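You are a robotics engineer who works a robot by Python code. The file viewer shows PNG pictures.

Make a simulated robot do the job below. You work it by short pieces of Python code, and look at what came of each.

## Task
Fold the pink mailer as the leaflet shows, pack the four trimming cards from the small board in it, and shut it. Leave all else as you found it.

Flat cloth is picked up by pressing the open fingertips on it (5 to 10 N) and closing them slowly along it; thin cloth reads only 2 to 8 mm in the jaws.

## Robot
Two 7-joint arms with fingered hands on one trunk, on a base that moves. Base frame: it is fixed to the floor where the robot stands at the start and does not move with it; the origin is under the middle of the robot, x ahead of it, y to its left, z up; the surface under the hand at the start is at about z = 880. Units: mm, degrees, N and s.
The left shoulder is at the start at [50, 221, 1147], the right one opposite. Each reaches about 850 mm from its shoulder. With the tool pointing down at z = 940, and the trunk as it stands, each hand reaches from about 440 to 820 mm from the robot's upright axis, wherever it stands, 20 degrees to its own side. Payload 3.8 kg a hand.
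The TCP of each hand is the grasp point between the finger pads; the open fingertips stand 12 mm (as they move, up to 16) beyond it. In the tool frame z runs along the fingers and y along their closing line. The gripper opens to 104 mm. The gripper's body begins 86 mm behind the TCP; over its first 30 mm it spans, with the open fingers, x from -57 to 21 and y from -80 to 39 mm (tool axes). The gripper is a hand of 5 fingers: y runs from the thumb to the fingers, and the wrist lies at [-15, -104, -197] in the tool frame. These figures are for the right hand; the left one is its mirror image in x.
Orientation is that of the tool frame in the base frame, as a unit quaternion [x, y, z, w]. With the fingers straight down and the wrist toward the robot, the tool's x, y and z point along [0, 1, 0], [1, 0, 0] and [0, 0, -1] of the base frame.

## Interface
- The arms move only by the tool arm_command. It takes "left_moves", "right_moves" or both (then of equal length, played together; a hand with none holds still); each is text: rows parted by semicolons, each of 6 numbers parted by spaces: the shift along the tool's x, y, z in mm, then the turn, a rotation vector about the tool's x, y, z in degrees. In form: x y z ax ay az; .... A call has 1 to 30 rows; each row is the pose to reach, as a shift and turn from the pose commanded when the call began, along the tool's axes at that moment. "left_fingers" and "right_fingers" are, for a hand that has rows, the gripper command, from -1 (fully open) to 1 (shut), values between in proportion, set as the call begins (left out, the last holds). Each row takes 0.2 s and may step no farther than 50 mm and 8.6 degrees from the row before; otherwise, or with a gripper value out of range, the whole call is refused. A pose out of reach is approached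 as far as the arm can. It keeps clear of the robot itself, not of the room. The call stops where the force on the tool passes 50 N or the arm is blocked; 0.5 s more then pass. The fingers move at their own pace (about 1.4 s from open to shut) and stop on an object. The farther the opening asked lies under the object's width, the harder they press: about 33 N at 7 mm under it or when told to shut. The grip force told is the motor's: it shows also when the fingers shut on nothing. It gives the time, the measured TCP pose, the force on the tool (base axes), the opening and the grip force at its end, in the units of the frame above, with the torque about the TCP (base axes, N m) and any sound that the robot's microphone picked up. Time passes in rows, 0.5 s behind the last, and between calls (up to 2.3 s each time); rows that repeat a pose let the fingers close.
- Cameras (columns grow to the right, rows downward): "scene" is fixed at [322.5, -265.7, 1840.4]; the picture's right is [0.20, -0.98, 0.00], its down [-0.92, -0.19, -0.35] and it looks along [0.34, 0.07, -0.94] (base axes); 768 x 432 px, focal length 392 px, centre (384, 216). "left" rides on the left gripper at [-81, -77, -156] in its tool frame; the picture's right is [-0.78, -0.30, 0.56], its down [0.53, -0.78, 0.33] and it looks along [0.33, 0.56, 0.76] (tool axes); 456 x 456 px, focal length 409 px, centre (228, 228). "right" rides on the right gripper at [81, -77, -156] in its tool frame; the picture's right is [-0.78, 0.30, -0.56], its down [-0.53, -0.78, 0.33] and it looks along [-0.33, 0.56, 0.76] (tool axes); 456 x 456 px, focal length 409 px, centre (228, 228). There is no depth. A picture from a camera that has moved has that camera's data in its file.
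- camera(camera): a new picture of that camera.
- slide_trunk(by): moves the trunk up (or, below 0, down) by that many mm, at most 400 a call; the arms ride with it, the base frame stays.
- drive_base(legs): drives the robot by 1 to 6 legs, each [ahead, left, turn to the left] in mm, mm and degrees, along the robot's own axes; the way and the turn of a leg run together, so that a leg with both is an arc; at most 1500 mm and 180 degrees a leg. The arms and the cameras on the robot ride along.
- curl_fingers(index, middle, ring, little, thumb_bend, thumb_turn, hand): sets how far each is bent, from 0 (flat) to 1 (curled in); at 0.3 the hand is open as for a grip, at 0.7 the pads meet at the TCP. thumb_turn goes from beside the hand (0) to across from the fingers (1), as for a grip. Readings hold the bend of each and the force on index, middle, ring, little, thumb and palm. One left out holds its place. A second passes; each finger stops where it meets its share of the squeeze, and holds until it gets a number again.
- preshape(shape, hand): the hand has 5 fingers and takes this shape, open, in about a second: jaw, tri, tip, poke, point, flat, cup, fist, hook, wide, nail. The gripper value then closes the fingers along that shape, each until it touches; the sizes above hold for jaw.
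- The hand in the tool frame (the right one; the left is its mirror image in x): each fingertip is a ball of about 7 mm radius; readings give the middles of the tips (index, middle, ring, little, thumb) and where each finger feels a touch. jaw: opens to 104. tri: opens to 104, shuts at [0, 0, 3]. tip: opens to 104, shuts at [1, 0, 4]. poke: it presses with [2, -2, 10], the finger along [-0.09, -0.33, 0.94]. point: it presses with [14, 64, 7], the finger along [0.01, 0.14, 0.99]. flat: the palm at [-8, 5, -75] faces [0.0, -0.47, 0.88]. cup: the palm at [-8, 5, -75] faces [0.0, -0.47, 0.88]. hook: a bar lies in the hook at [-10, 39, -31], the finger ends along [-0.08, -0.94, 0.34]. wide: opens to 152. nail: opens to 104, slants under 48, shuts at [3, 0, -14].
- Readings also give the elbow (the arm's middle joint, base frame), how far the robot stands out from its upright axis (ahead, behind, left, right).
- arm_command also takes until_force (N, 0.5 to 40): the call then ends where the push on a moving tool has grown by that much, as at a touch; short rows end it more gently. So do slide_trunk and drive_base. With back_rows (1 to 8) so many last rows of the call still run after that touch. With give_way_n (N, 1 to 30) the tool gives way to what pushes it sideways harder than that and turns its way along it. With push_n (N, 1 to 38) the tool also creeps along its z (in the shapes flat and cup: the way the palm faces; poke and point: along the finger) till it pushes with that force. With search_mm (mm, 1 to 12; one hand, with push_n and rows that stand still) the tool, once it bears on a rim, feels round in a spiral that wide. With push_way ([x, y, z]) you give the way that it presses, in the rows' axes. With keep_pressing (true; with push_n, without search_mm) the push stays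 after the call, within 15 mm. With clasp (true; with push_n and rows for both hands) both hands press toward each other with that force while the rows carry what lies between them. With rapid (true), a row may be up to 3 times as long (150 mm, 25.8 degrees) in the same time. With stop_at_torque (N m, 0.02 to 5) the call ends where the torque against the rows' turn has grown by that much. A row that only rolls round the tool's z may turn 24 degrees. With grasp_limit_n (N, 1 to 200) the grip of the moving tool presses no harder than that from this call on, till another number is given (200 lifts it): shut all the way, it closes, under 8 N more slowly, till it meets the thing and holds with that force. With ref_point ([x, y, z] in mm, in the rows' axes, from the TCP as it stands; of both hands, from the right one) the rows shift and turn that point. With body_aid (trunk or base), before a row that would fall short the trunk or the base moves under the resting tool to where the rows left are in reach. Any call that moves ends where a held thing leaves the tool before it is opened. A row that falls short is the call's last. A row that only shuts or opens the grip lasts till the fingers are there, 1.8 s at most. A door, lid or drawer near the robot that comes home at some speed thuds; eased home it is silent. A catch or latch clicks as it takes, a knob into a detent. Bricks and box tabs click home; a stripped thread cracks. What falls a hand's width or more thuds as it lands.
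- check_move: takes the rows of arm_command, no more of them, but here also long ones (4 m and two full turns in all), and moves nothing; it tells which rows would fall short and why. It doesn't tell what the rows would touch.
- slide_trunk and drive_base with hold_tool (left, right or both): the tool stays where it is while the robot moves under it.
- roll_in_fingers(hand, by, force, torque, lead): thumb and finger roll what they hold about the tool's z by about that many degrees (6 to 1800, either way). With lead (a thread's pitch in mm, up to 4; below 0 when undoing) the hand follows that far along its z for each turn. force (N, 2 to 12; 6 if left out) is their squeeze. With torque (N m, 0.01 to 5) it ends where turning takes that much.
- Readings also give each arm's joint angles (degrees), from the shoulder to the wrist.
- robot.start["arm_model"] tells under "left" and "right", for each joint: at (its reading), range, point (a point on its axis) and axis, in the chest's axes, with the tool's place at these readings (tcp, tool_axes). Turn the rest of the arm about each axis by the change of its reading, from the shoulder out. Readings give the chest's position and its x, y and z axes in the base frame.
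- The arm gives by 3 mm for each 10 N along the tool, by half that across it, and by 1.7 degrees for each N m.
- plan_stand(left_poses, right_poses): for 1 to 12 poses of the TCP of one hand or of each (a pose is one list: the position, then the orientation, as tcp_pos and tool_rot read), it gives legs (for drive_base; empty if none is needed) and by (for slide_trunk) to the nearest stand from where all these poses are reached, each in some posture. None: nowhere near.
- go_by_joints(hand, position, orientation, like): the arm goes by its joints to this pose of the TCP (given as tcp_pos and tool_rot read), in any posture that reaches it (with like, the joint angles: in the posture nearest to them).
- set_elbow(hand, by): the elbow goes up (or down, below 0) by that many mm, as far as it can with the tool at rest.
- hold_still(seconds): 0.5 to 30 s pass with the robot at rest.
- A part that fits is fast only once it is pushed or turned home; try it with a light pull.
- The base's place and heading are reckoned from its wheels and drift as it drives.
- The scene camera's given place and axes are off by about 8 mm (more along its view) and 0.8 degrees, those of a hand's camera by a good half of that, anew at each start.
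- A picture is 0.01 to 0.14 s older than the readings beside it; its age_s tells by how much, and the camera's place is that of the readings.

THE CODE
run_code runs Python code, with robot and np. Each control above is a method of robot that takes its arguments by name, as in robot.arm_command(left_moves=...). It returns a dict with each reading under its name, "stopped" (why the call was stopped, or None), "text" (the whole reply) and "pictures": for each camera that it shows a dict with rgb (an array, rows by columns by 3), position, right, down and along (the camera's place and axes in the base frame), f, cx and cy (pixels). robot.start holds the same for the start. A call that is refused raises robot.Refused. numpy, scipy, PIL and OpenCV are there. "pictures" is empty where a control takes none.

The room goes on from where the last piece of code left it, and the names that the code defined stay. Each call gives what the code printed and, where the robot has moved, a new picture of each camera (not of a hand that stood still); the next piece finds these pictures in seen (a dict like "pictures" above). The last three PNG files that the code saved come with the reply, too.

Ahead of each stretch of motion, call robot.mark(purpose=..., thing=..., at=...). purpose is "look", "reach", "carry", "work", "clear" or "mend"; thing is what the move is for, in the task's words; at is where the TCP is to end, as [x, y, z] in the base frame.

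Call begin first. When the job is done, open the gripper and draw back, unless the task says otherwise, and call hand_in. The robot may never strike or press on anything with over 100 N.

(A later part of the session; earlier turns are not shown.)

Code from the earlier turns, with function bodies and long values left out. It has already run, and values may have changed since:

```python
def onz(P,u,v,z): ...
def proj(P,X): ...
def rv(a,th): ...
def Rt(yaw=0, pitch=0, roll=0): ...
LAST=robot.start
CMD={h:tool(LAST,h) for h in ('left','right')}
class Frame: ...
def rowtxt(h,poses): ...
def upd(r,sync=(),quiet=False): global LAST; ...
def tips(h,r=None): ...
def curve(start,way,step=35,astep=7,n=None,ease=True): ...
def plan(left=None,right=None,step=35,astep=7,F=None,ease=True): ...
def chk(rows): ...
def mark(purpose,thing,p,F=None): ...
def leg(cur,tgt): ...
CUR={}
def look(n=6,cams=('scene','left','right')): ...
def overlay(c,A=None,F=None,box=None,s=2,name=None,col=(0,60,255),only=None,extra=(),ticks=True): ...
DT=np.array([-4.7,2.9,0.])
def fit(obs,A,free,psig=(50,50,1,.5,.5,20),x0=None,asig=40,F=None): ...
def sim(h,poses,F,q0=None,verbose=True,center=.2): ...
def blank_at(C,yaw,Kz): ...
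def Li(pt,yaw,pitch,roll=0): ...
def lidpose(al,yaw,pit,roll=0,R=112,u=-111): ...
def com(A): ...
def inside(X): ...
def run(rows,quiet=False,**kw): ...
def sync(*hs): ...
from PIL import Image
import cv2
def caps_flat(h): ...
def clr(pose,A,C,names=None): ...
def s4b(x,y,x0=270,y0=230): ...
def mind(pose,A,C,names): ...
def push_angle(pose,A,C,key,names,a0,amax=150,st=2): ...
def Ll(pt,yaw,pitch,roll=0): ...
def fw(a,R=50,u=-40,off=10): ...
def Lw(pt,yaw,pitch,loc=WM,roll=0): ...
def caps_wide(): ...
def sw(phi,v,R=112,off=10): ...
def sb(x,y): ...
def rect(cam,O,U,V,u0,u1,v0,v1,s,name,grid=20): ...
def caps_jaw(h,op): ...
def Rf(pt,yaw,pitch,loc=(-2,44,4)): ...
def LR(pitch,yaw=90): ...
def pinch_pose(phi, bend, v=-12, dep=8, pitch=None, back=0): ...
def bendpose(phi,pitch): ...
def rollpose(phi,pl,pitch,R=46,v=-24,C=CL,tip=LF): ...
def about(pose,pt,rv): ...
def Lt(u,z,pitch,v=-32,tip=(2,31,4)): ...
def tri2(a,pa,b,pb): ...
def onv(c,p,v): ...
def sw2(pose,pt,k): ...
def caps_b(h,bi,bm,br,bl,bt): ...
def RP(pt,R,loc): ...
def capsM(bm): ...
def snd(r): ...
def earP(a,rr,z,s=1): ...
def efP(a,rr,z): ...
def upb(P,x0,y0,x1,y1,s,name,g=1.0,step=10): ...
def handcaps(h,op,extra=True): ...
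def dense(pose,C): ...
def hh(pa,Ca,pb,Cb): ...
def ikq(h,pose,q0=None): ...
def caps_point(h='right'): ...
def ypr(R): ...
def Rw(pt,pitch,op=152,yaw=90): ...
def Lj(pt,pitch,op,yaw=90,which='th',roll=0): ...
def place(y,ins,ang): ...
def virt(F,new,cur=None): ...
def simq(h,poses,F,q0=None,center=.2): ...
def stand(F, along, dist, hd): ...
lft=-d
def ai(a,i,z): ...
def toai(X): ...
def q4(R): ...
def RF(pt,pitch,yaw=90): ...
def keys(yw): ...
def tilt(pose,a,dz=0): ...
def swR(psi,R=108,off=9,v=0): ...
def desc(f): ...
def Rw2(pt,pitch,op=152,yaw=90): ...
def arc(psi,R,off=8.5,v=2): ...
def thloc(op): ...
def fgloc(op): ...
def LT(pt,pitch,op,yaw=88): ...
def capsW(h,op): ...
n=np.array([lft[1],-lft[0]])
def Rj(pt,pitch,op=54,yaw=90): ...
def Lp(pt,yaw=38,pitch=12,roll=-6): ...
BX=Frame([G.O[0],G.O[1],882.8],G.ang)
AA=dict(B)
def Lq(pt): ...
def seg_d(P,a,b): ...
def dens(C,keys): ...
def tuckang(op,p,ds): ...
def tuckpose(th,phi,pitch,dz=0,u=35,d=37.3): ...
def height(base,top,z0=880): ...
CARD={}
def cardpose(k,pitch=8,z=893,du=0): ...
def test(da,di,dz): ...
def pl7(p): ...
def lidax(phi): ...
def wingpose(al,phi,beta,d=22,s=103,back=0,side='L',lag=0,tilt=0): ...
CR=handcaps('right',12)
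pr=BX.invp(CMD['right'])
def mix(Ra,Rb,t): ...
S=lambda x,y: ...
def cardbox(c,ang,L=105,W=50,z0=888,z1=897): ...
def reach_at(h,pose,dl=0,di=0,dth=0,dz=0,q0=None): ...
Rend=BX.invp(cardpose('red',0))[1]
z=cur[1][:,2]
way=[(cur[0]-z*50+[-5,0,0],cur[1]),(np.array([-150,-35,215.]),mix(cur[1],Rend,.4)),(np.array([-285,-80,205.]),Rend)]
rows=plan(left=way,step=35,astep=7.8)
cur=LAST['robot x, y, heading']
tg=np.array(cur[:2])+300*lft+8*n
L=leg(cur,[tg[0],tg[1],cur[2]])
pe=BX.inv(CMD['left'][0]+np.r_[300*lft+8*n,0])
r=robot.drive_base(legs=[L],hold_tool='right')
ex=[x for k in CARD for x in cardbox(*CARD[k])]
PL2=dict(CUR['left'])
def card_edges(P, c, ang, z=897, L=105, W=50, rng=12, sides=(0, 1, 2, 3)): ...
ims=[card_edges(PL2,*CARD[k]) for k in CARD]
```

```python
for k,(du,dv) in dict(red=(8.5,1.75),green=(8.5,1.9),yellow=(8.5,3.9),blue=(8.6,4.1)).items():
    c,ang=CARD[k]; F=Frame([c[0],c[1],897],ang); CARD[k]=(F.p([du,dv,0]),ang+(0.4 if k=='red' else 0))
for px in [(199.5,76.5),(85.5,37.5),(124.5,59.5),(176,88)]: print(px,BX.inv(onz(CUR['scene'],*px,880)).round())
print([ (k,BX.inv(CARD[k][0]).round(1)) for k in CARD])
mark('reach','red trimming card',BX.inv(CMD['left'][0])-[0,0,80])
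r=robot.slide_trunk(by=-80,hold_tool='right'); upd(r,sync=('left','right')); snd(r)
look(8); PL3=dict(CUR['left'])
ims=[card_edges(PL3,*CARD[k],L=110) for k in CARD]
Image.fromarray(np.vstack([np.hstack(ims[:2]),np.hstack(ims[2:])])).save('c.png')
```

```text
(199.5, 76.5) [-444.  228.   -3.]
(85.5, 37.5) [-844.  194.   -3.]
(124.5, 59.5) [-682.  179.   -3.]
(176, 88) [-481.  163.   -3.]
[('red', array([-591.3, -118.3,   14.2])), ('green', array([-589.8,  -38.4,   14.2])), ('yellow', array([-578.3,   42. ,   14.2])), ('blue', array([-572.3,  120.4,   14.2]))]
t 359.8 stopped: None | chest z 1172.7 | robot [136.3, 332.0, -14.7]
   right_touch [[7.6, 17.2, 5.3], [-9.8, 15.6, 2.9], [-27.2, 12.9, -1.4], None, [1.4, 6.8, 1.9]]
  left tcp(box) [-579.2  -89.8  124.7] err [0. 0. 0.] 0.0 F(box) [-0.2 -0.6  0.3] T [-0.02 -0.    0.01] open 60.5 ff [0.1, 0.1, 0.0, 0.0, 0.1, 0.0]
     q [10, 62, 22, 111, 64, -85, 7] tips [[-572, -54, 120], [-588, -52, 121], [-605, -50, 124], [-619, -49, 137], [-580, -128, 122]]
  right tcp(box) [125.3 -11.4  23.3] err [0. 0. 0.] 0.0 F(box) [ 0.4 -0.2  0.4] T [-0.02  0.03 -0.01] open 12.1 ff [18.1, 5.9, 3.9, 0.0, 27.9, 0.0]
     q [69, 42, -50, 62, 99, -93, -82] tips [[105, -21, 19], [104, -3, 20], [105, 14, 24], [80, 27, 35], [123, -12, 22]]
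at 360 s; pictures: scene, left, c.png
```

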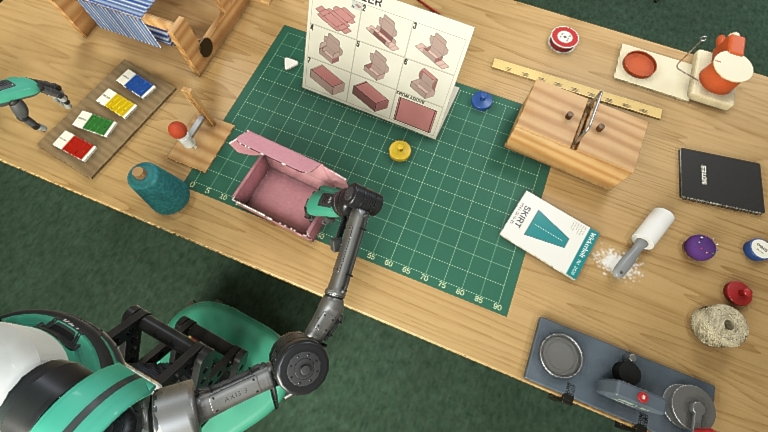

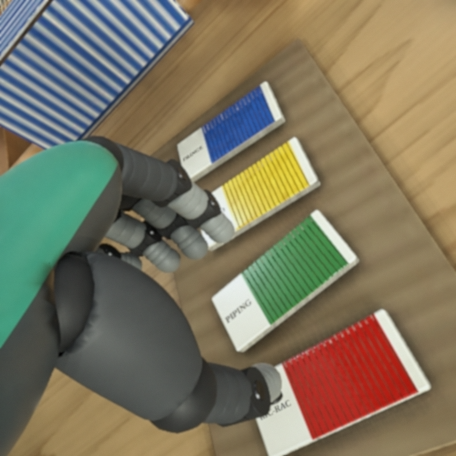

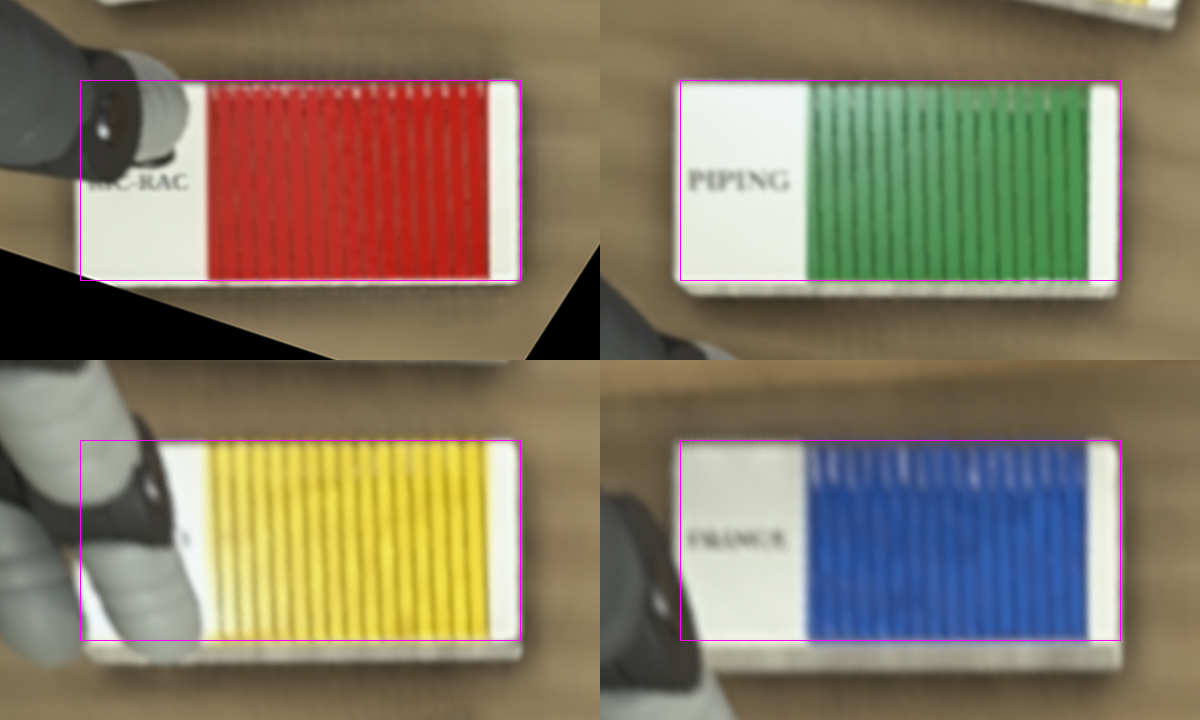

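```python
look(6,('right','scene'))
overlay('right',None,box=(100,0,456,260),s=4,name='r.png')
print(LAST['left_fingertips'])
```

```text
[[-5.8, 36.3, 4.8], [10.9, 37.8, 3.1], [28.0, 38.8, 0.4], [41.3, 39.5, -13.0], [-0.7, -38.6, 3.1]]
at 360 s; pictures: r.png
```

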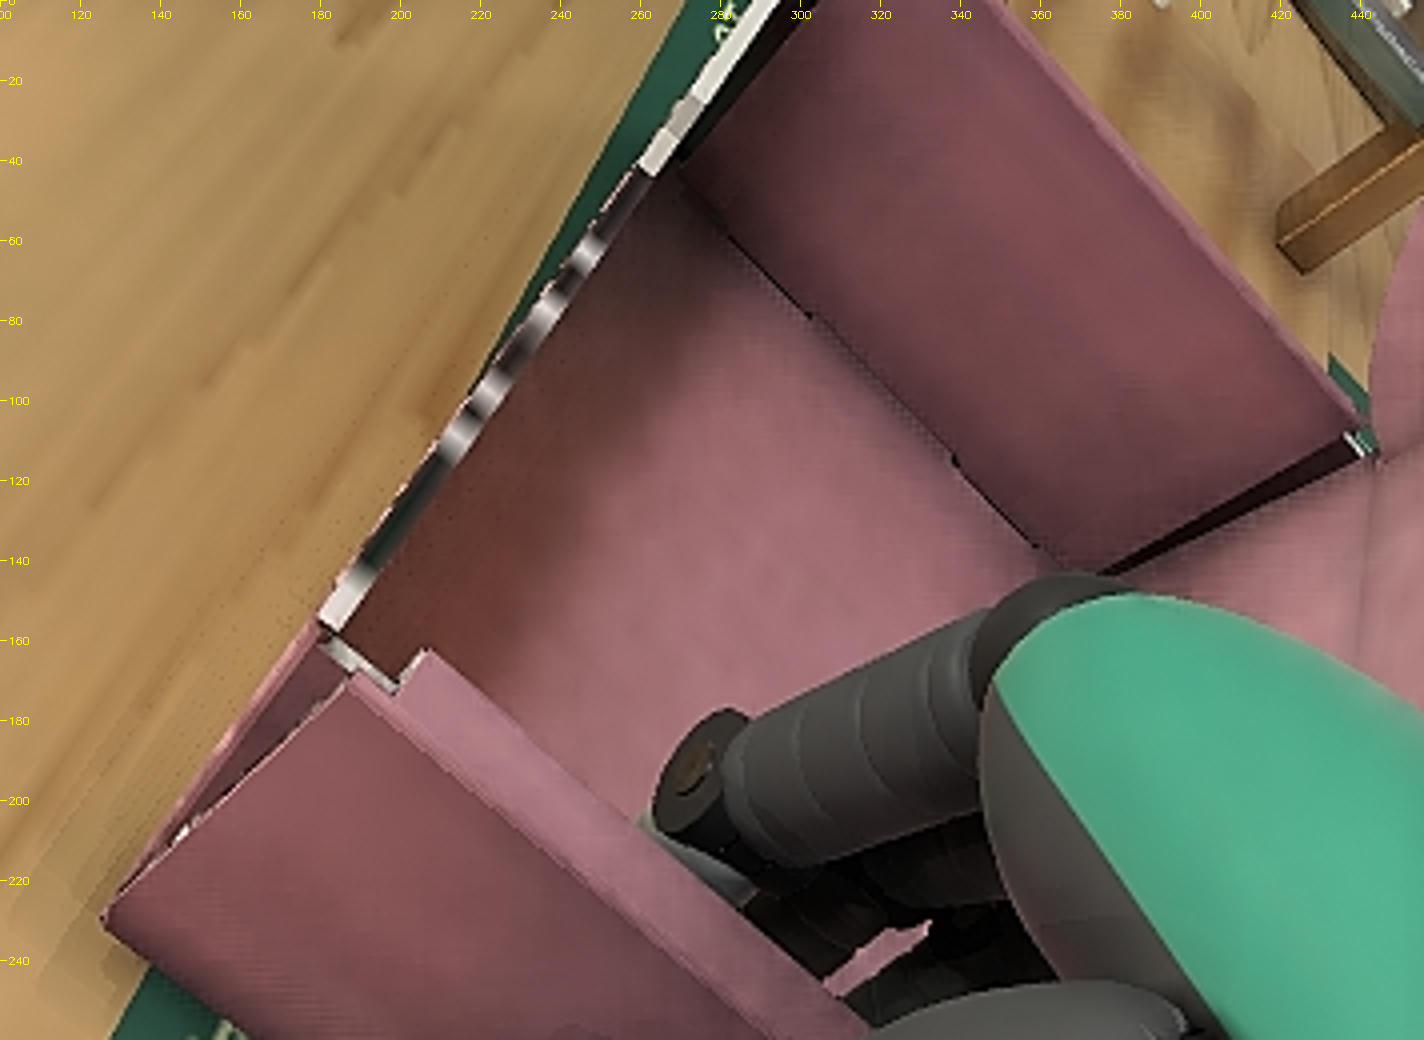

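```python
Q=lambda x,y:(100+x/4,y/4)
obs=[('right',Q(104,920),'sideR',(108,-67,-3)),('right',Q(348,682),'sideR',(172,-67,-3)),('right',Q(330,625),'front',(105.5,-130,-1.5)),
('right',Q(730,237),'floor',(-100.75,-67,0),(-100.75,67,0)),('right',Q(1035,545),'floor',(-100.75,-67,0),(-100.75,67,0)),('right',Q(680,172),'floor',(-100.75,-67,0)),
('right',Q(1376,458),'lid',(-97,130.5,0)),('right',Q(1360,700),'lid',(-97,130.5,0),(97,130.5,0)),('right',Q(765,3),'front',(-105.5,-130,-1.5),(105.5,-130,-1.5)),('right',Q(250,1030),'sideR',(108,-67,-3),(108,67,-3)),
('right',Q(1010,0),'topL',(-175,-67,-3),(-175,67,-3))]
G,B=fit(obs,AA,['front','back'],psig=(10,10,1,.3,.3,3),asig=3)
print(G.O,BX.O)
overlay('right',B,G,s=2,name='r.png')
overlay('scene',B,G,box=(180,80,420,260),s=5,name='s.png')
```

```text
pose [ 3.7  4.  -0.1  0.6  0.1 -1.2] {'front': '86.8±0.5', 'back': '88.1±1.5'} res [ 0.   0.3  0.6  0.5 -0.3 -1.2  0.2  0.2 -4.1 -1.3  0.3  1.3 -1.4  2.3 -0.2  0.9]
[651.86  53.51 882.66] [648.9   58.09 882.8 ]
at 360 s; pictures: r.png, s.png
```

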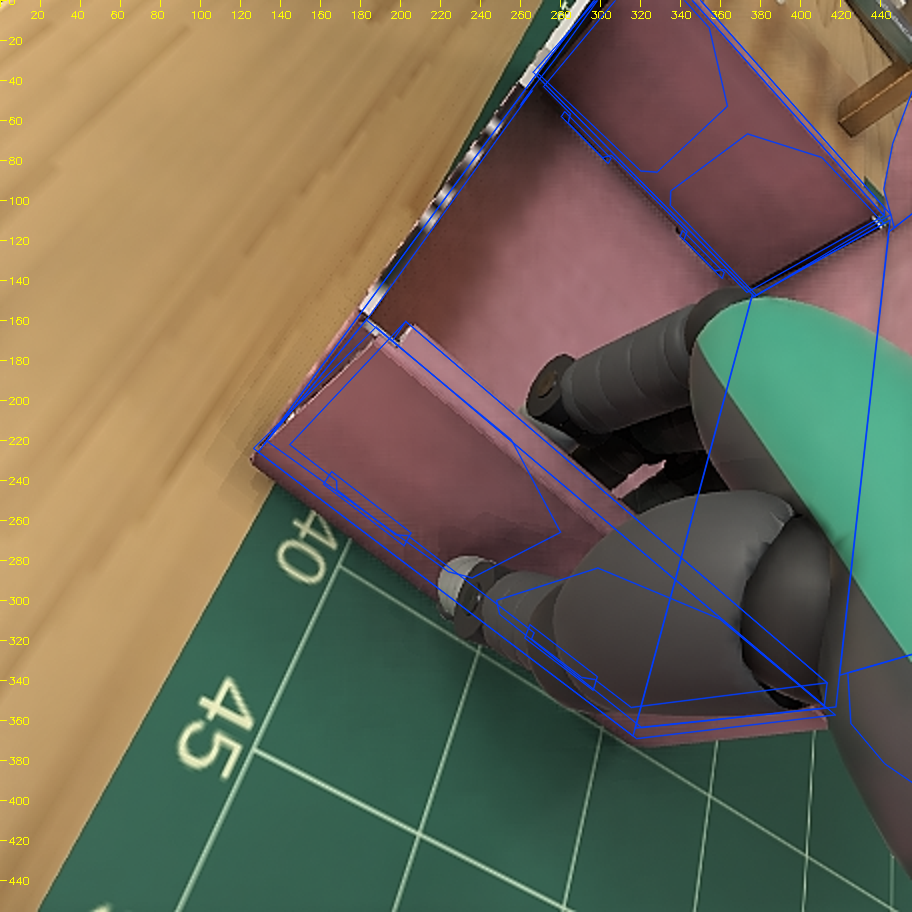

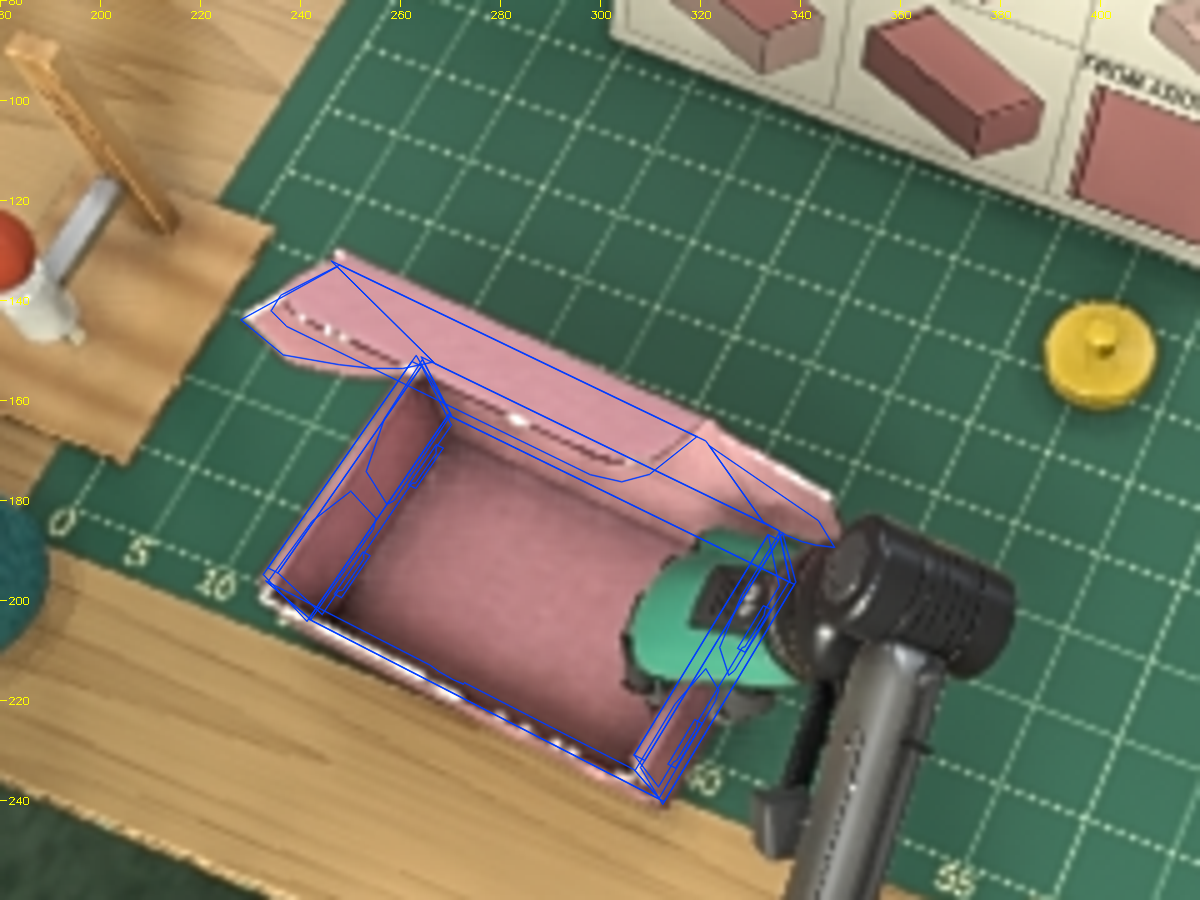

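```python
BX=Frame(BX.p([4,3.3,0]),-14.6); DT=DT+BX.R@np.array([4.5,3,0])
AA.update(lid=10,tuck=45,wingL=46,wingR=4,back=86,front=86)
pr=BX.invp(CMD['right'])
RG=LR(0,0)@rv([0,1,0],np.radians(3.5))   # roll so that ring side is lower
t_=np.array(LAST['left_fingertips'])@RG.T; print('tips rel',t_.round(1))
RG2=LR(0,0)@rv([0,1,0],np.radians(-3.5)); print((np.array(LAST['left_fingertips'])@RG2.T).round(1))
```

```text
tips rel [[  5.5  36.3  -5.1]
 [-11.1  37.8  -2.4]
 [-28.   38.8   1.3]
 [-40.4  39.5  15.5]
 [  0.5 -38.6  -3.1]]
[[  6.1  36.3  -4.4]
 [-10.7  37.8  -3.8]
 [-27.9  38.8  -2.1]
 [-42.   39.5  10.5]
 [  0.9 -38.6  -3.1]]
at 360 s; pictures: none, as the robot has not moved
```

```python
RG=LR(0.7,0)@rv([0,1,0],np.radians(-3.5)); print((np.array(LAST['left_fingertips'])@RG.T).round(1))
def cpose(k,z,du=4,dv=0):
    c,ang=CARD[k]; F=Frame([c[0],c[1],z],ang); return BX.invp(F.w((np.array([du,dv,0.]),RG)))
def capsC(op):
    C=handcaps('left',op)
    pts=np.array([[-59,-21,-7],[51,-21,-7],[51,21,-7],[-59,21,-7],[-59,-21,-7]],float)@RG   # card outline in tool frame
    C['card']=(pts,[4]*5); return C
PU,PV=-16,-6
def inway(zf): return [(np.array([-300,-62,188.]),RG),(np.array([-150,-66,160.]),RG),(np.array([-50,-52,122.]),RG),(np.array([PU-3,-24,92.]),RG),(np.array([PU,PV-2,62.]),RG),(np.array([PU,PV,zf]),RG)]
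w=inway(16)
for p in curve(w[0],w[1:],20,7):
    C=capsC(50)
    print(p[0].round(),[(k,mind(p,AA,C,[k])[0]) for k in ['tuck','lid','wingL','back','front','topL','innL']],hh(p,C,pr,CR))
```

```text
[[  6.1  36.4  -4. ]
 [-10.7  37.8  -3.3]
 [-27.9  38.8  -1.6]
 [-42.   39.4  10.9]
 [  0.9 -38.6  -3.5]]
[-290.  -63.  187.] [('tuck', 162.0), ('lid', 170.0), ('wingL', 118.0), ('back', 206.0), ('front', 174.0), ('topL', 169.0), ('innL', 176.0)] (326, 'card', 'l')
[-271.  -64.  185.] [('tuck', 146.0), ('lid', 155.0), ('wingL', 103.0), ('back', 194.0), ('front', 158.0), ('topL', 153.0), ('innL', 160.0)] (308, 'card', 'l')
[-251.  -65.  182.] [('tuck', 132.0), ('lid', 142.0), ('wingL', 89.0), ('back', 182.0), ('front', 143.0), ('topL', 138.0), ('innL', 144.0)] (290, 'card', 'l')
[-232.  -65.  179.] [('tuck', 118.0), ('lid', 129.0), ('wingL', 76.0), ('back', 171.0), ('front', 128.0), ('topL', 123.0), ('innL', 129.0)] (271, 'card', 'i')
[-212.  -66.  175.] [('tuck', 107.0), ('lid', 119.0), ('wingL', 67.0), ('back', 162.0), ('front', 115.0), ('topL', 110.0), ('innL', 115.0)] (251, 'card', 'i')
[-193.  -66.  171.] [('tuck', 96.0), ('lid', 106.0), ('wingL', 60.0), ('back', 154.0), ('front', 103.0), ('topL', 98.0), ('innL', 103.0)] (232, 'card', 'b1')
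[-174.  -66.  166.] [('tuck', 79.0), ('lid', 92.0), ('wingL', 46.0), ('back', 148.0), ('front', 94.0), ('topL', 89.0), ('innL', 93.0)] (212, 'card', 'b1')
[-155.  -66.  161.] [('tuck', 65.0), ('lid', 79.0), ('wingL', 35.0), ('back', 139.0), ('front', 87.0), ('topL', 83.0), ('innL', 86.0)] (192, 'card', 'b1')
[-136.  -66.  156.] [('tuck', 53.0), ('lid', 69.0), ('wingL', 31.0), ('back', 131.0), ('front', 82.0), ('topL', 78.0), ('innL', 81.0)] (173, 'card', 'b1')
[-117.  -64.  151.] [('tuck', 44.0), ('lid', 62.0), ('wingL', 28.0), ('back', 124.0), ('front', 77.0), ('topL', 72.0), ('innL', 76.0)] (153, 'card', 'b1')
[-98. -62. 144.] [('tuck', 39.0), ('lid', 59.0), ('wingL', 24.0), ('back', 117.0), ('front', 70.0), ('topL', 66.0), ('innL', 69.0)] (133, 'card', 'b1')
[-80. -59. 137.] [('tuck', 37.0), ('lid', 57.0), ('wingL', 22.0), ('back', 110.0), ('front', 63.0), ('topL', 59.0), ('innL', 62.0)] (114, 'card', 'b1')
[-62. -55. 129.] [('tuck', 36.0), ('lid', 54.0), ('wingL', 26.0), ('back', 101.0), ('front', 55.0), ('topL', 51.0), ('innL', 54.0)] (94, 'card', 'i')
[-46. -50. 119.] [('tuck', 34.0), ('lid', 49.0), ('wingL', 35.0), ('back', 91.0), ('front', 46.0), ('topL', 41.0), ('innL', 44.0)] (75, 'card', 'i')
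[-32. -41. 110.] [('tuck', 28.0), ('lid', 41.0), ('wingL', 39.0), ('back', 78.0), ('front', 36.0), ('topL', 33.0), ('innL', 35.0)] (58, 'card', 'm')
[-21. -29.  98.] [('tuck', 22.0), ('lid', 30.0), ('wingL', 39.0), ('back', 61.0), ('front', 27.0), ('topL', 28.0), ('innL', 29.0)] (43, 'card', 'm')
[-17. -17.  83.] [('tuck', 25.0), ('lid', 20.0), ('wingL', 35.0), ('back', 43.0), ('front', 21.0), ('topL', 23.0), ('innL', 21.0)] (32, 'card', 'r')
[-16.  -9.  65.] [('tuck', 32.0), ('lid', 13.0), ('wingL', 32.0), ('back', 27.0), ('front', 19.0), ('topL', 24.0), ('innL', 20.0)] (25, 'card', 'l')
[-16.  -7.  46.] [('tuck', 39.0), ('lid', 14.0), ('wingL', 32.0), ('back', 19.0), ('front', 16.0), ('topL', 33.0), ('innL', 20.0)] (27, 'card', 'r')
[-16.  -6.  26.] [('tuck', 50.0), ('lid', 15.0), ('wingL', 33.0), ('back', 15.0), ('front', 15.0), ('topL', 30.0), ('innL', 20.0)] (37, 'card', 'r')
[-16.  -6.  16.] [('tuck', 56.0), ('lid', 17.0), ('wingL', 34.0), ('back', 14.0), ('front', 14.0), ('topL', 29.0), ('innL', 20.0)] (43, 'card', 'm')
at 360 s; pictures: none, as the robot has not moved
```

```python
k='red'
p1=cpose(k,906); p0=cpose(k,940)
rows=plan(left=[p0,p1],step=30)
mark('reach','red trimming card',cpose(k,900)[0])
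r=run(rows)
rows={'left':[BX.w(cpose(k,z)) for z in (903,901,899.5,898,896.5)]}
r=run(rows,until_force=2.0); snd(r)
print(np.round(tips('left')[:,2],1))
look(3,('left',))
overlay('left',s=2,name='l.png',extra=list(cardbox(*CARD[k],L=110,z0=889)))
```

```text
t 361.1 stopped: None | chest z 1172.7 | robot [136.3, 332.0, -14.7]
   right_touch [[8.5, 16.6, 4.0], [-10.2, 15.7, 3.4], [-27.2, 12.9, 0.6], None, [1.5, 6.5, 0.9]]
  left tcp(box) [-590.  -130.6   22.3] err [-0.6 -0.1 -0.9] 0.2 F(box) [-0.3  0.2 -0.2] T [ 0.02  0.05 -0.03] open 60.5 ff [0.0, 0.0, 0.0, 0.0, 0.0, 0.1]
     q [-6, 47, 30, 113, 58, -78, -1] tips [[-583, -94, 18], [-600, -93, 19], [-617, -91, 21], [-631, -90, 33], [-590, -169, 19]]
  right tcp(box) [121.3 -13.   25.6] err [-0.2 -0.1  2.3] 0.2 F(box) [ 0.3 -0.3  0.2] T [-0.02  0.03  0.  ] open 12.1 ff [18.3, 5.8, 3.5, 0.1, 27.5, 0.0]
     q [69, 42, -50, 62, 99, -93, -82] tips [[101, -22, 21], [100, -4, 22], [101, 11, 26], [75, 25, 38], [119, -14, 24]]
t 362.3 stopped: stopped in row 3 (left hand): the force on the tool changed by as much as was asked; the commanded pose now lies on the row's line, as far along as the tool got | chest z 1172.7 | robot [136.3, 332.0, -14.7]
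   left_touch [None, [15.1, 38.0, 12.4], None, None, None]
   right_touch [[7.6, 17.8, 4.0], [-10.8, 14.9, 3.2], [-26.6, 12.7, -0.2], None, [1.0, 6.3, 0.6]]
  left tcp(box) [-588.7 -131.    19.1] err [0. 0. 0.] 0.0 F(box) [-0.8 -0.2  1.4] T [0.05 0.01 0.01] open 61.5 ff [0.0, 0.8, 0.1, 0.1, 0.1, 0.1]
     q [-6, 47, 30, 113, 58, -77, -2] tips [[-582, -95, 15], [-599, -93, 16], [-616, -92, 17], [-630, -91, 30], [-589, -170, 16]]
  right tcp(box) [121.3 -13.   25.4] err [-0.2 -0.1  2.1] 0.2 F(box) [-0.1  0.3 -0.2] T [-0.    0.04 -0.07] open 12.1 ff [18.3, 5.8, 3.4, 0.0, 27.5, 0.1]
     q [69, 42, -50, 62, 99, -93, -82] tips [[101, -22, 21], [100, -4, 23], [101, 11, 25], [75, 25, 38], [119, -14, 24]]
[897.9 898.6 900.2 912.8 898.4]
at 362 s; pictures: scene, left, l.png
```

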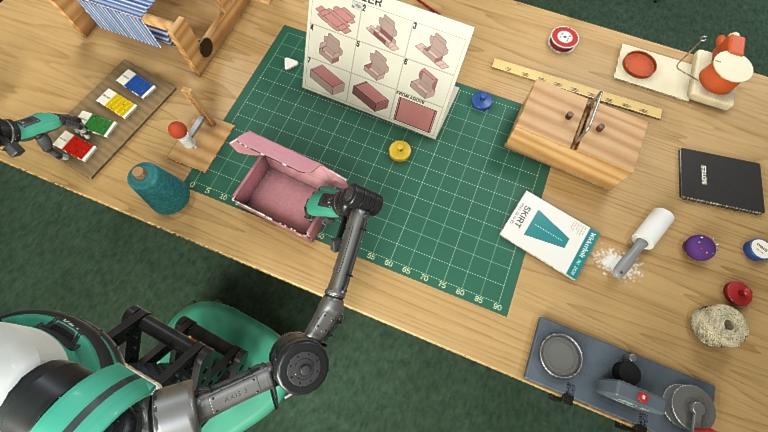

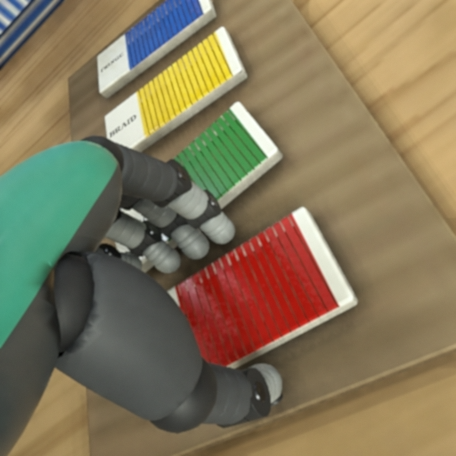

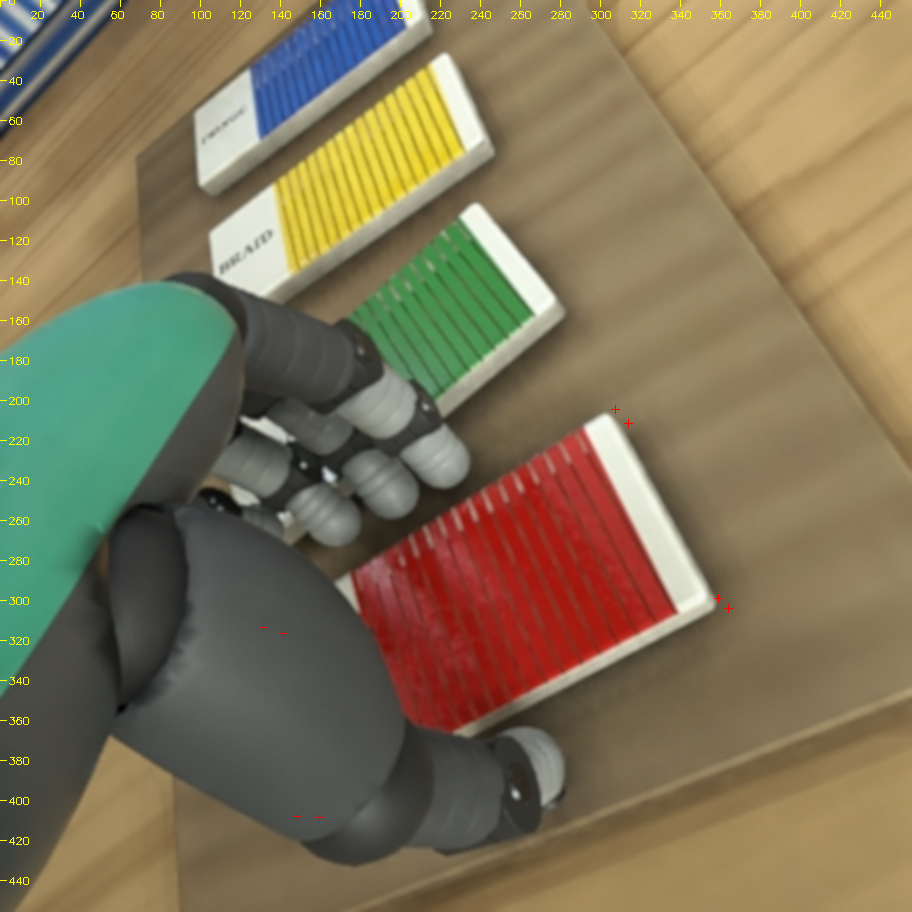

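```python
r=run({'left':[CMD['left']]*2},left_fingers=1,grasp_limit_n=10,push_n=3); snd(r)
print(np.round(tips('left')[:,2],1), r['left_fingertips'], r['left_gripper_force'], r['right_gripper_force'])
look(3,('left',))
```

```text
t 364.1 stopped: None | chest z 1172.7 | robot [136.3, 332.0, -14.7]
   left_mean force [0.6, 0.12, 2.53]
   left_touch [[-5.7, 24.0, 4.5], [12.5, 24.9, 6.9], [28.3, 22.7, 0.8], None, [-0.1, -26.5, 4.1]]
   right_mean force [-0.12, 0.29, -0.13]
   right_touch [[3.2, 17.6, 4.3], [-10.4, 14.3, 3.2], [-26.0, 12.8, -1.6], None, [-0.2, 6.9, 1.5]]
  left tcp(box) [-588.8 -130.7   18.9] err [-0.3  0.3  1.1] 0.0 F(box) [-0.2  0.1  1.8] T [-0.03  0.02  0.01] open 44.7 ff [5.6, 3.7, 1.7, 0.1, 10.5, 0.2]
     q [-6, 47, 30, 112, 58, -77, -2] tips [[-582, -102, 16], [-599, -101, 15], [-616, -102, 18], [-631, -105, 28], [-590, -162, 16]]
  right tcp(box) [121.6 -13.2  25.3] err [ 0.1 -0.3  2. ] 0.1 F(box) [-0.1 -0.8 -0.3] T [-0.02  0.1   0.05] open 12.1 ff [17.2, 5.1, 3.8, 0.0, 26.0, 0.0]
     q [69, 42, -50, 62, 99, -93, -82] tips [[101, -20, 22], [100, -5, 23], [101, 12, 26], [75, 25, 37], [119, -13, 24]]
[898.4 898.1 900.5 911.3 899. ] [[-5.6, 28.6, 4.0], [10.8, 29.9, 3.3], [27.4, 27.9, -0.2], [42.1, 25.1, -11.9], [0.3, -31.2, 2.3]] 9.4 33.3
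at 364 s; pictures: scene, left
```

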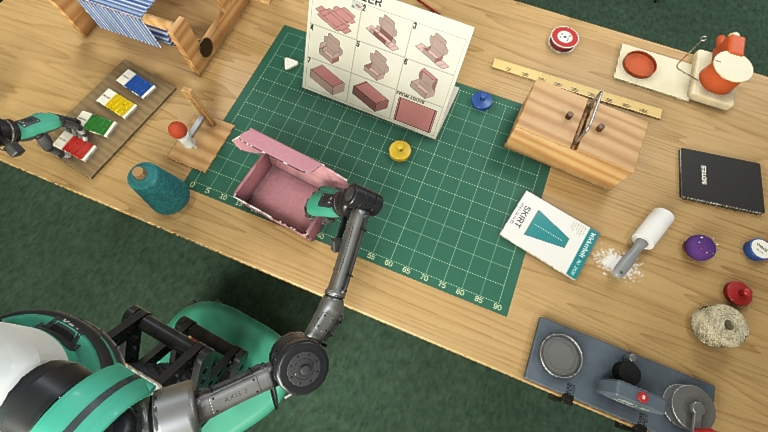

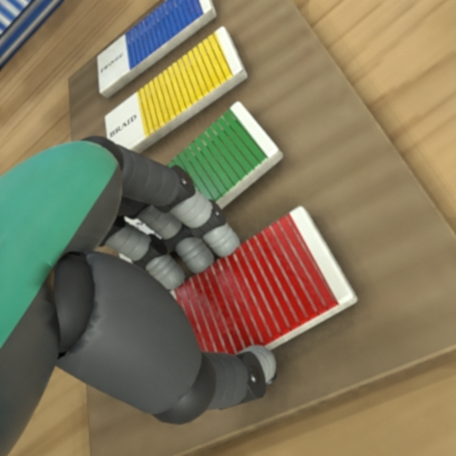

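```python
cur=BX.invp(CMD['left']); 
mark('carry','red trimming card',[PU,PV,12])
rows={'left':[BX.w((cur[0]+[dx,dy,dz],cur[1])) for dx,dy,dz in ((0,0,5),(0,0,14),(2,1,28),(6,3,42))]}
r=run(rows); snd(r)
print(np.round(tips('left')[:,2],1), r['left_fingertips'], r['left_gripper_force'])
```

```text
t 365.3 stopped: None | chest z 1172.7 | robot [136.3, 332.0, -14.7]
   left_touch [[-6.3, 24.7, 3.7], [9.9, 22.5, 2.4], [28.4, 22.7, 2.0], None, [-0.4, -25.9, 3.1]]
   right_touch [[3.9, 17.8, 3.3], [-10.1, 14.9, 3.1], [-25.9, 13.1, -0.8], None, [-1.2, 7.3, 0.6]]
  left tcp(box) [-582.9 -131.1   57.3] err [-0.4 -3.2 -2.5] 0.2 F(box) [-1.3  0.1 -0.3] T [ 0.03 -0.    0.04] open 43.9 ff [5.5, 2.6, 1.4, 0.0, 9.6, 0.0]
     q [-3, 50, 31, 114, 60, -82, 2] tips [[-577, -103, 54], [-593, -101, 54], [-610, -103, 56], [-625, -105, 67], [-583, -164, 54]]
  right tcp(box) [121.3 -13.   25.3] err [-0.2 -0.1  2. ] 0.0 F(box) [ 0.7 -0.2 -0.2] T [-0.02  0.05  0.05] open 12.1 ff [17.0, 5.1, 3.7, 0.0, 26.0, 0.0]
     q [69, 42, -50, 62, 99, -93, -82] tips [[101, -19, 22], [100, -4, 23], [101, 12, 26], [75, 25, 37], [118, -13, 24]]
[936.7 936.4 938.8 949.6 936.4] [[-5.6, 28.6, 4.0], [10.8, 29.9, 3.3], [27.4, 27.9, -0.2], [42.1, 25.1, -11.9], [-0.2, -32.5, 3.4]] 9.6
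at 365 s; pictures: scene, left
```

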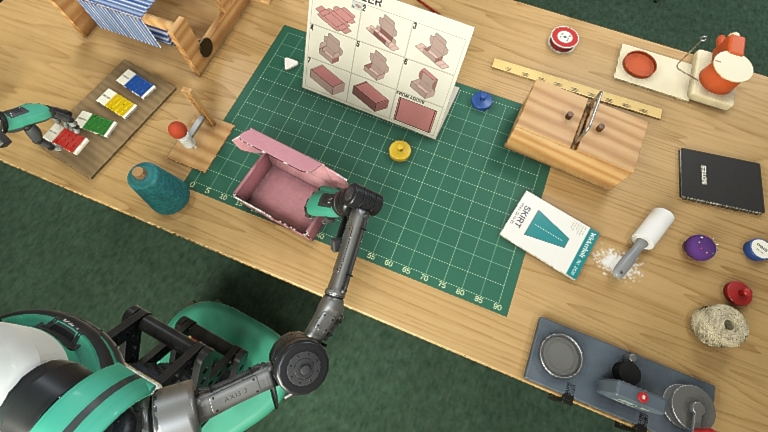

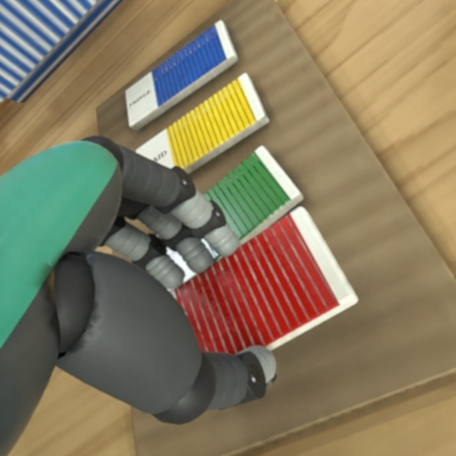

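```python
def carryway(zf): return [(np.array([-530,-112,140.]),RG),(np.array([-425,-82,188.]),RG),(np.array([-265,-64,190.]),RG),(np.array([-150,-66,162.]),RG),(np.array([-50,-52,122.]),RG),(np.array([PU-3,-24,92.]),RG),(np.array([PU,PV-2,62.]),RG),(np.array([PU,PV,zf]),RG)]
look(2,('scene',))
print('cone',BX.inv(onz(CUR['scene'],139.5,172.5,1007)).round(),'post',BX.inv(onz(CUR['scene'],186,90,1030)).round())
way=carryway(24); sim('left',way,BX); rows=plan(left=way,step=42); chk(rows)
```

```text
cone [-296. -128.  124.] post [-320.  101.  147.]
  e0 m25 [-1, 72, 27, 119, 72, -77, 22] reach 368 elbow [-643. -510.  207.]
  e0 m24 [-7, 113, 22, 120, 89, -54, 46] reach 362 elbow [-624. -469.  401.]
  e0 m12 [-34, 135, 52, 117, 85, -58, 73] reach 375 elbow [-550. -367.  443.]
  e14 m2 [-64, 145, 82, 113, 68, -74, 84] reach 394 elbow [-504. -282.  366.]
  e309 m2 [-64, 145, 87, 128, 61, -113, 101] reach 326 elbow [-503. -283.  368.]
  e353 m2 [-64, 145, 87, 138, 54, -113, 112] reach 280 elbow [-503. -283.  368.]
  e380 m2 [-64, 145, 82, 140, 49, -113, 116] reach 271 elbow [-504. -282.  366.]
  e401 m2 [-64, 145, 77, 142, 44, -113, 120] reach 260 elbow [-504. -282.  363.]
19 rows: every row is in reach
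at 365 s; pictures: scene
```

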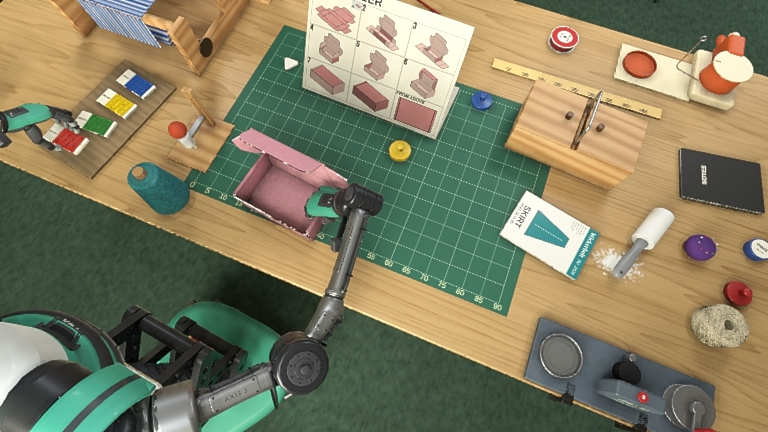

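```python
def RGp(pitch,yaw=0): return LR(0.7+pitch,yaw)@rv([0,1,0],np.radians(-3.5))
def carry2(zf,p=20,y=15,v=-40): return [(np.array([-530,(v-130)/2,135.]),RGp(p*.5,0)),(np.array([-425,v,186.]),RGp(p,y*.5)),(np.array([-265,v-10,188.]),RGp(p,y)),(np.array([-150,-66,160.]),RGp(p*.7,y)),(np.array([-50,-52,122.]),RGp(p*.3,y*.5)),(np.array([PU-3,-24,92.]),RG),(np.array([PU,PV-2,62.]),RG),(np.array([PU,PV,zf]),RG)]
for p,y,v in [(20,15,-40),(30,10,-20),(15,0,-20)]:
    print(p,y,v); way=carry2(24,p,y,v); sim('left',way,BX)
r=robot.check_move(left_moves=rowtxt('left',plan(left=carry2(24),step=42)['left'])); print(r.keys()); print(r['text'])
```

```text
20 15 -40
  e0 m24 [0, 64, 25, 120, 62, -71, 19] reach 361 elbow [-629. -513.  167.]
  e0 m20 [34, 77, -14, 124, 60, -56, 36] reach 346 elbow [-643. -466.  234.]
  e0 m16 [59, 54, -40, 128, 45, -73, 45] reach 326 elbow [-584. -362.  189.]
  e0 m22 [75, 36, -61, 122, 38, -83, 59] reach 354 elbow [-511. -287.  204.]
  e0 m29 [88, 16, -78, 101, 42, -86, 75] reach 442 elbow [-411. -239.  247.]
  e0 m28 [92, 5, -84, 83, 48, -83, 79] reach 505 elbow [-358. -233.  262.]
  e0 m27 [90, 4, -86, 78, 47, -79, 78] reach 520 elbow [-350. -234.  252.]
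  e0 m26 [86, 3, -88, 76, 43, -76, 79] reach 525 elbow [-348. -237.  232.]
30 10 -20
  e0 m23 [0, 59, 25, 121, 58, -67, 17] reach 356 elbow [-618. -515.  146.]
  e0 m18 [21, 65, -2, 126, 44, -54, 36] reach 337 elbow [-625. -466.  172.]
  e0 m14 [47, 47, -33, 130, 26, -71, 46] reach 316 elbow [-564. -370.  141.]
  e0 m18 [64, 32, -56, 126, 22, -88, 60] reach 336 elbow [-493. -297.  158.]
  e0 m24 [80, 14, -72, 102, 32, -91, 73] reach 436 elbow [-401. -244.  212.]
  e0 m28 [88, 5, -79, 83, 44, -86, 76] reach 505 elbow [-355. -235.  244.]
  e0 m26 [87, 3, -83, 78, 44, -81, 76] reach 520 elbow [-349. -236.  239.]
  e0 m26 [84, 3, -86, 76, 41, -77, 78] reach 525 elbow [-347. -239.  223.]
15 0 -20
  e0 m27 [5, 69, 18, 117, 65, -70, 21] reach 376 elbow [-636. -500.  188.]
  e0 m25 [49, 66, -24, 119, 53, -72, 39] reach 369 elbow [-622. -418.  206.]
  e0 m22 [75, 49, -55, 122, 41, -85, 61] reach 354 elbow [-563. -323.  224.]
  e0 m25 [94, 33, -79, 118, 45, -90, 82] reach 371 elbow [-496. -266.  277.]
  e0 m30 [99, 14, -89, 98, 51, -85, 87] reach 452 elbow [-400. -235.  298.]
  e0 m29 [97, 6, -90, 83, 54, -80, 82] reach 505 elbow [-359. -232.  286.]
  e0 m27 [93, 4, -91, 78, 51, -76, 80] reach 520 elbow [-350. -233.  267.]
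  e0 m26 [89, 3, -91, 76, 46, -74, 81] reach 525 elbow [-348. -236.  243.]
dict_keys(['stopped', 'text', 'every row is in reach', 'left fingertips at the last pose, as now bent (base frame)', 'pictures'])
every row is in reach
left fingertips at the last pose, as now bent (base frame): [[677.0, 58.0, 901.0], [682.0, 74.0, 901.0], [685.0, 91.0, 903.0], [686.0, 106.0, 914.0], [620.0, 79.0, 901.0]]
at 365 s; pictures: scene
```

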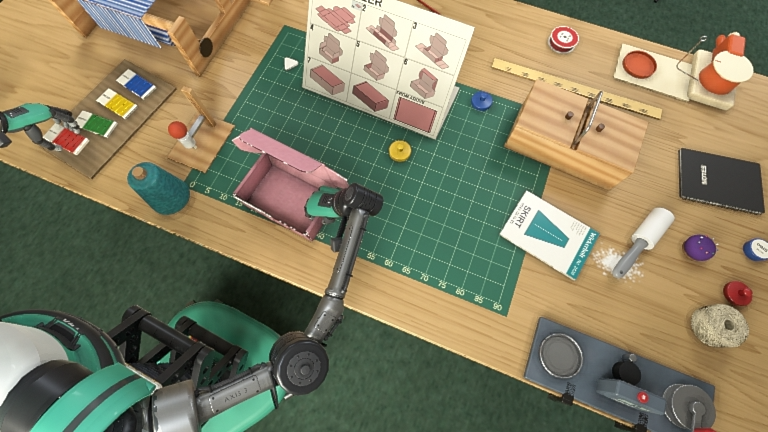

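```python
way=carry2(22,15,0,-20); rows=plan(left=way,step=40)
if chk(rows):
    mark('carry','red trimming card',[PU,PV,12])
    r=run(rows); snd(r); print(BX.inv(np.array(r['left_elbow'])).round())
    look(3); overlay('left',AA,s=2,name='l.png',only=['floor','back','inn','front'])
```

```text
20 rows: every row is in reach
t 369.8 stopped: None | chest z 1172.8 | robot [136.3, 332.0, -14.7]
   left_touch [[-5.8, 23.5, 3.6], [10.4, 23.7, 4.5], [27.6, 22.9, 3.2], None, [-1.3, -26.4, 4.4]]
   right_touch [[7.5, 17.1, 4.3], [-9.7, 14.6, 3.5], [-27.1, 13.7, 0.1], None, [0.0, 6.8, 0.8]]
  left tcp(box) [-16.5  -5.8  19.4] err [-0.5  0.2 -2.6] 0.2 F(box) [-0.7 -0.1 -1. ] T [-0.01  0.02  0.01] open 43.9 ff [5.9, 2.5, 1.1, 0.0, 9.4, 0.0]
     q [69, 0, -68, 76, 24, -84, 66] tips [[-11, 23, 16], [-28, 23, 15], [-44, 22, 18], [-59, 19, 29], [-15, -36, 16]]
  right tcp(box) [121.5 -12.7  25.4] err [-0.1  0.2  2.1] 0.2 F(box) [ 0.2 -0.1  0.3] T [ 0.    0.03 -0.08] open 11.8 ff [19.0, 5.0, 4.3, 0.0, 28.1, 0.1]
     q [69, 42, -50, 62, 99, -93, -82] tips [[101, -22, 22], [100, -4, 23], [101, 13, 25], [75, 25, 37], [119, -14, 24]]
[-332. -262.  160.]
at 370 s; pictures: scene, left, l.png
```

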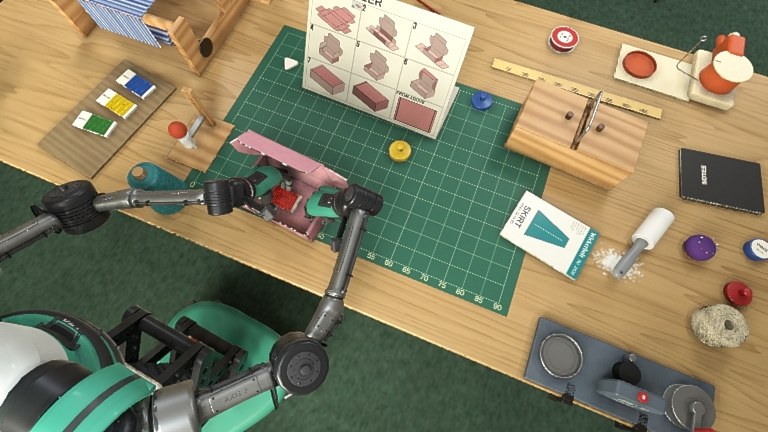

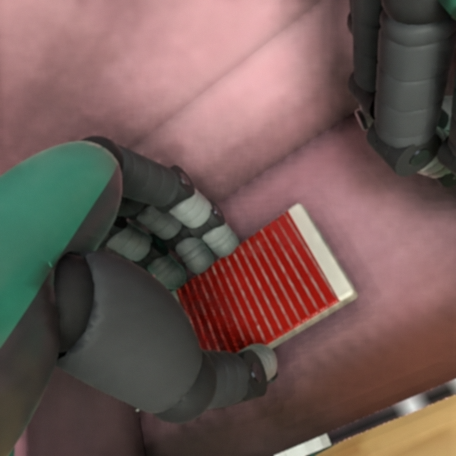

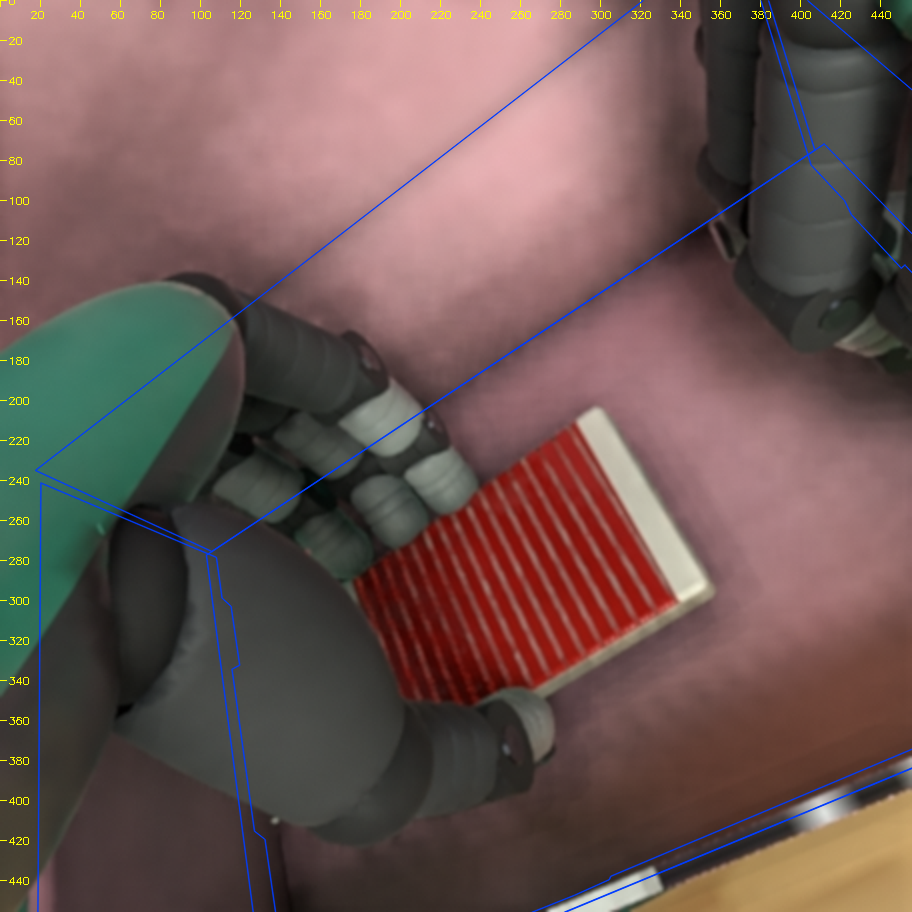

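```python
rows={'left':[BX.w((np.array([PU,PV,z]),RG)) for z in (18,15,13,11,9,7)]}
r=run(rows,until_force=2.0); snd(r); print(np.round(tips('left')[:,2],1))
```

```text
t 371.3 stopped: stopped in row 5 (left hand): the force on the tool changed by as much as was asked; the commanded pose now lies on the row's line, as far along as the tool got | chest z 1172.8 | robot [136.3, 332.0, -14.7]
   left_touch [[-5.6, 24.8, 4.5], [10.7, 23.9, 2.8], [26.5, 22.3, 2.4], None, [-0.7, -26.7, 3.1]]
   right_touch [[8.1, 17.1, 4.5], [-9.5, 14.7, 3.8], [-27.1, 13.3, -0.6], None, [-0.4, 6.8, 1.3]]
  left tcp(box) [-17.2  -4.7  13.2] err [0. 0. 0.] 0.0 F(box) [ 0.1 -0.3  0. ] T [-0.09 -0.    0.02] open 44.2 ff [5.2, 2.7, 1.6, 0.0, 9.6, 0.0]
     q [69, 0, -68, 76, 23, -83, 67] tips [[-11, 24, 10], [-28, 24, 9], [-44, 23, 12], [-60, 20, 23], [-17, -37, 10]]
  right tcp(box) [121.4 -12.9  25.2] err [-0.1  0.1  1.9] 0.2 F(box) [ 0.9 -0.6  0. ] T [-0.03  0.07  0.02] open 11.7 ff [19.1, 4.8, 4.2, 0.0, 28.0, 0.0]
     q [69, 42, -50, 62, 99, -93, -82] tips [[101, -22, 21], [100, -4, 23], [100, 13, 25], [75, 25, 37], [119, -14, 24]]
[892.8 891.7 894.7 905.5 893. ]
at 371 s; pictures: scene, left
```

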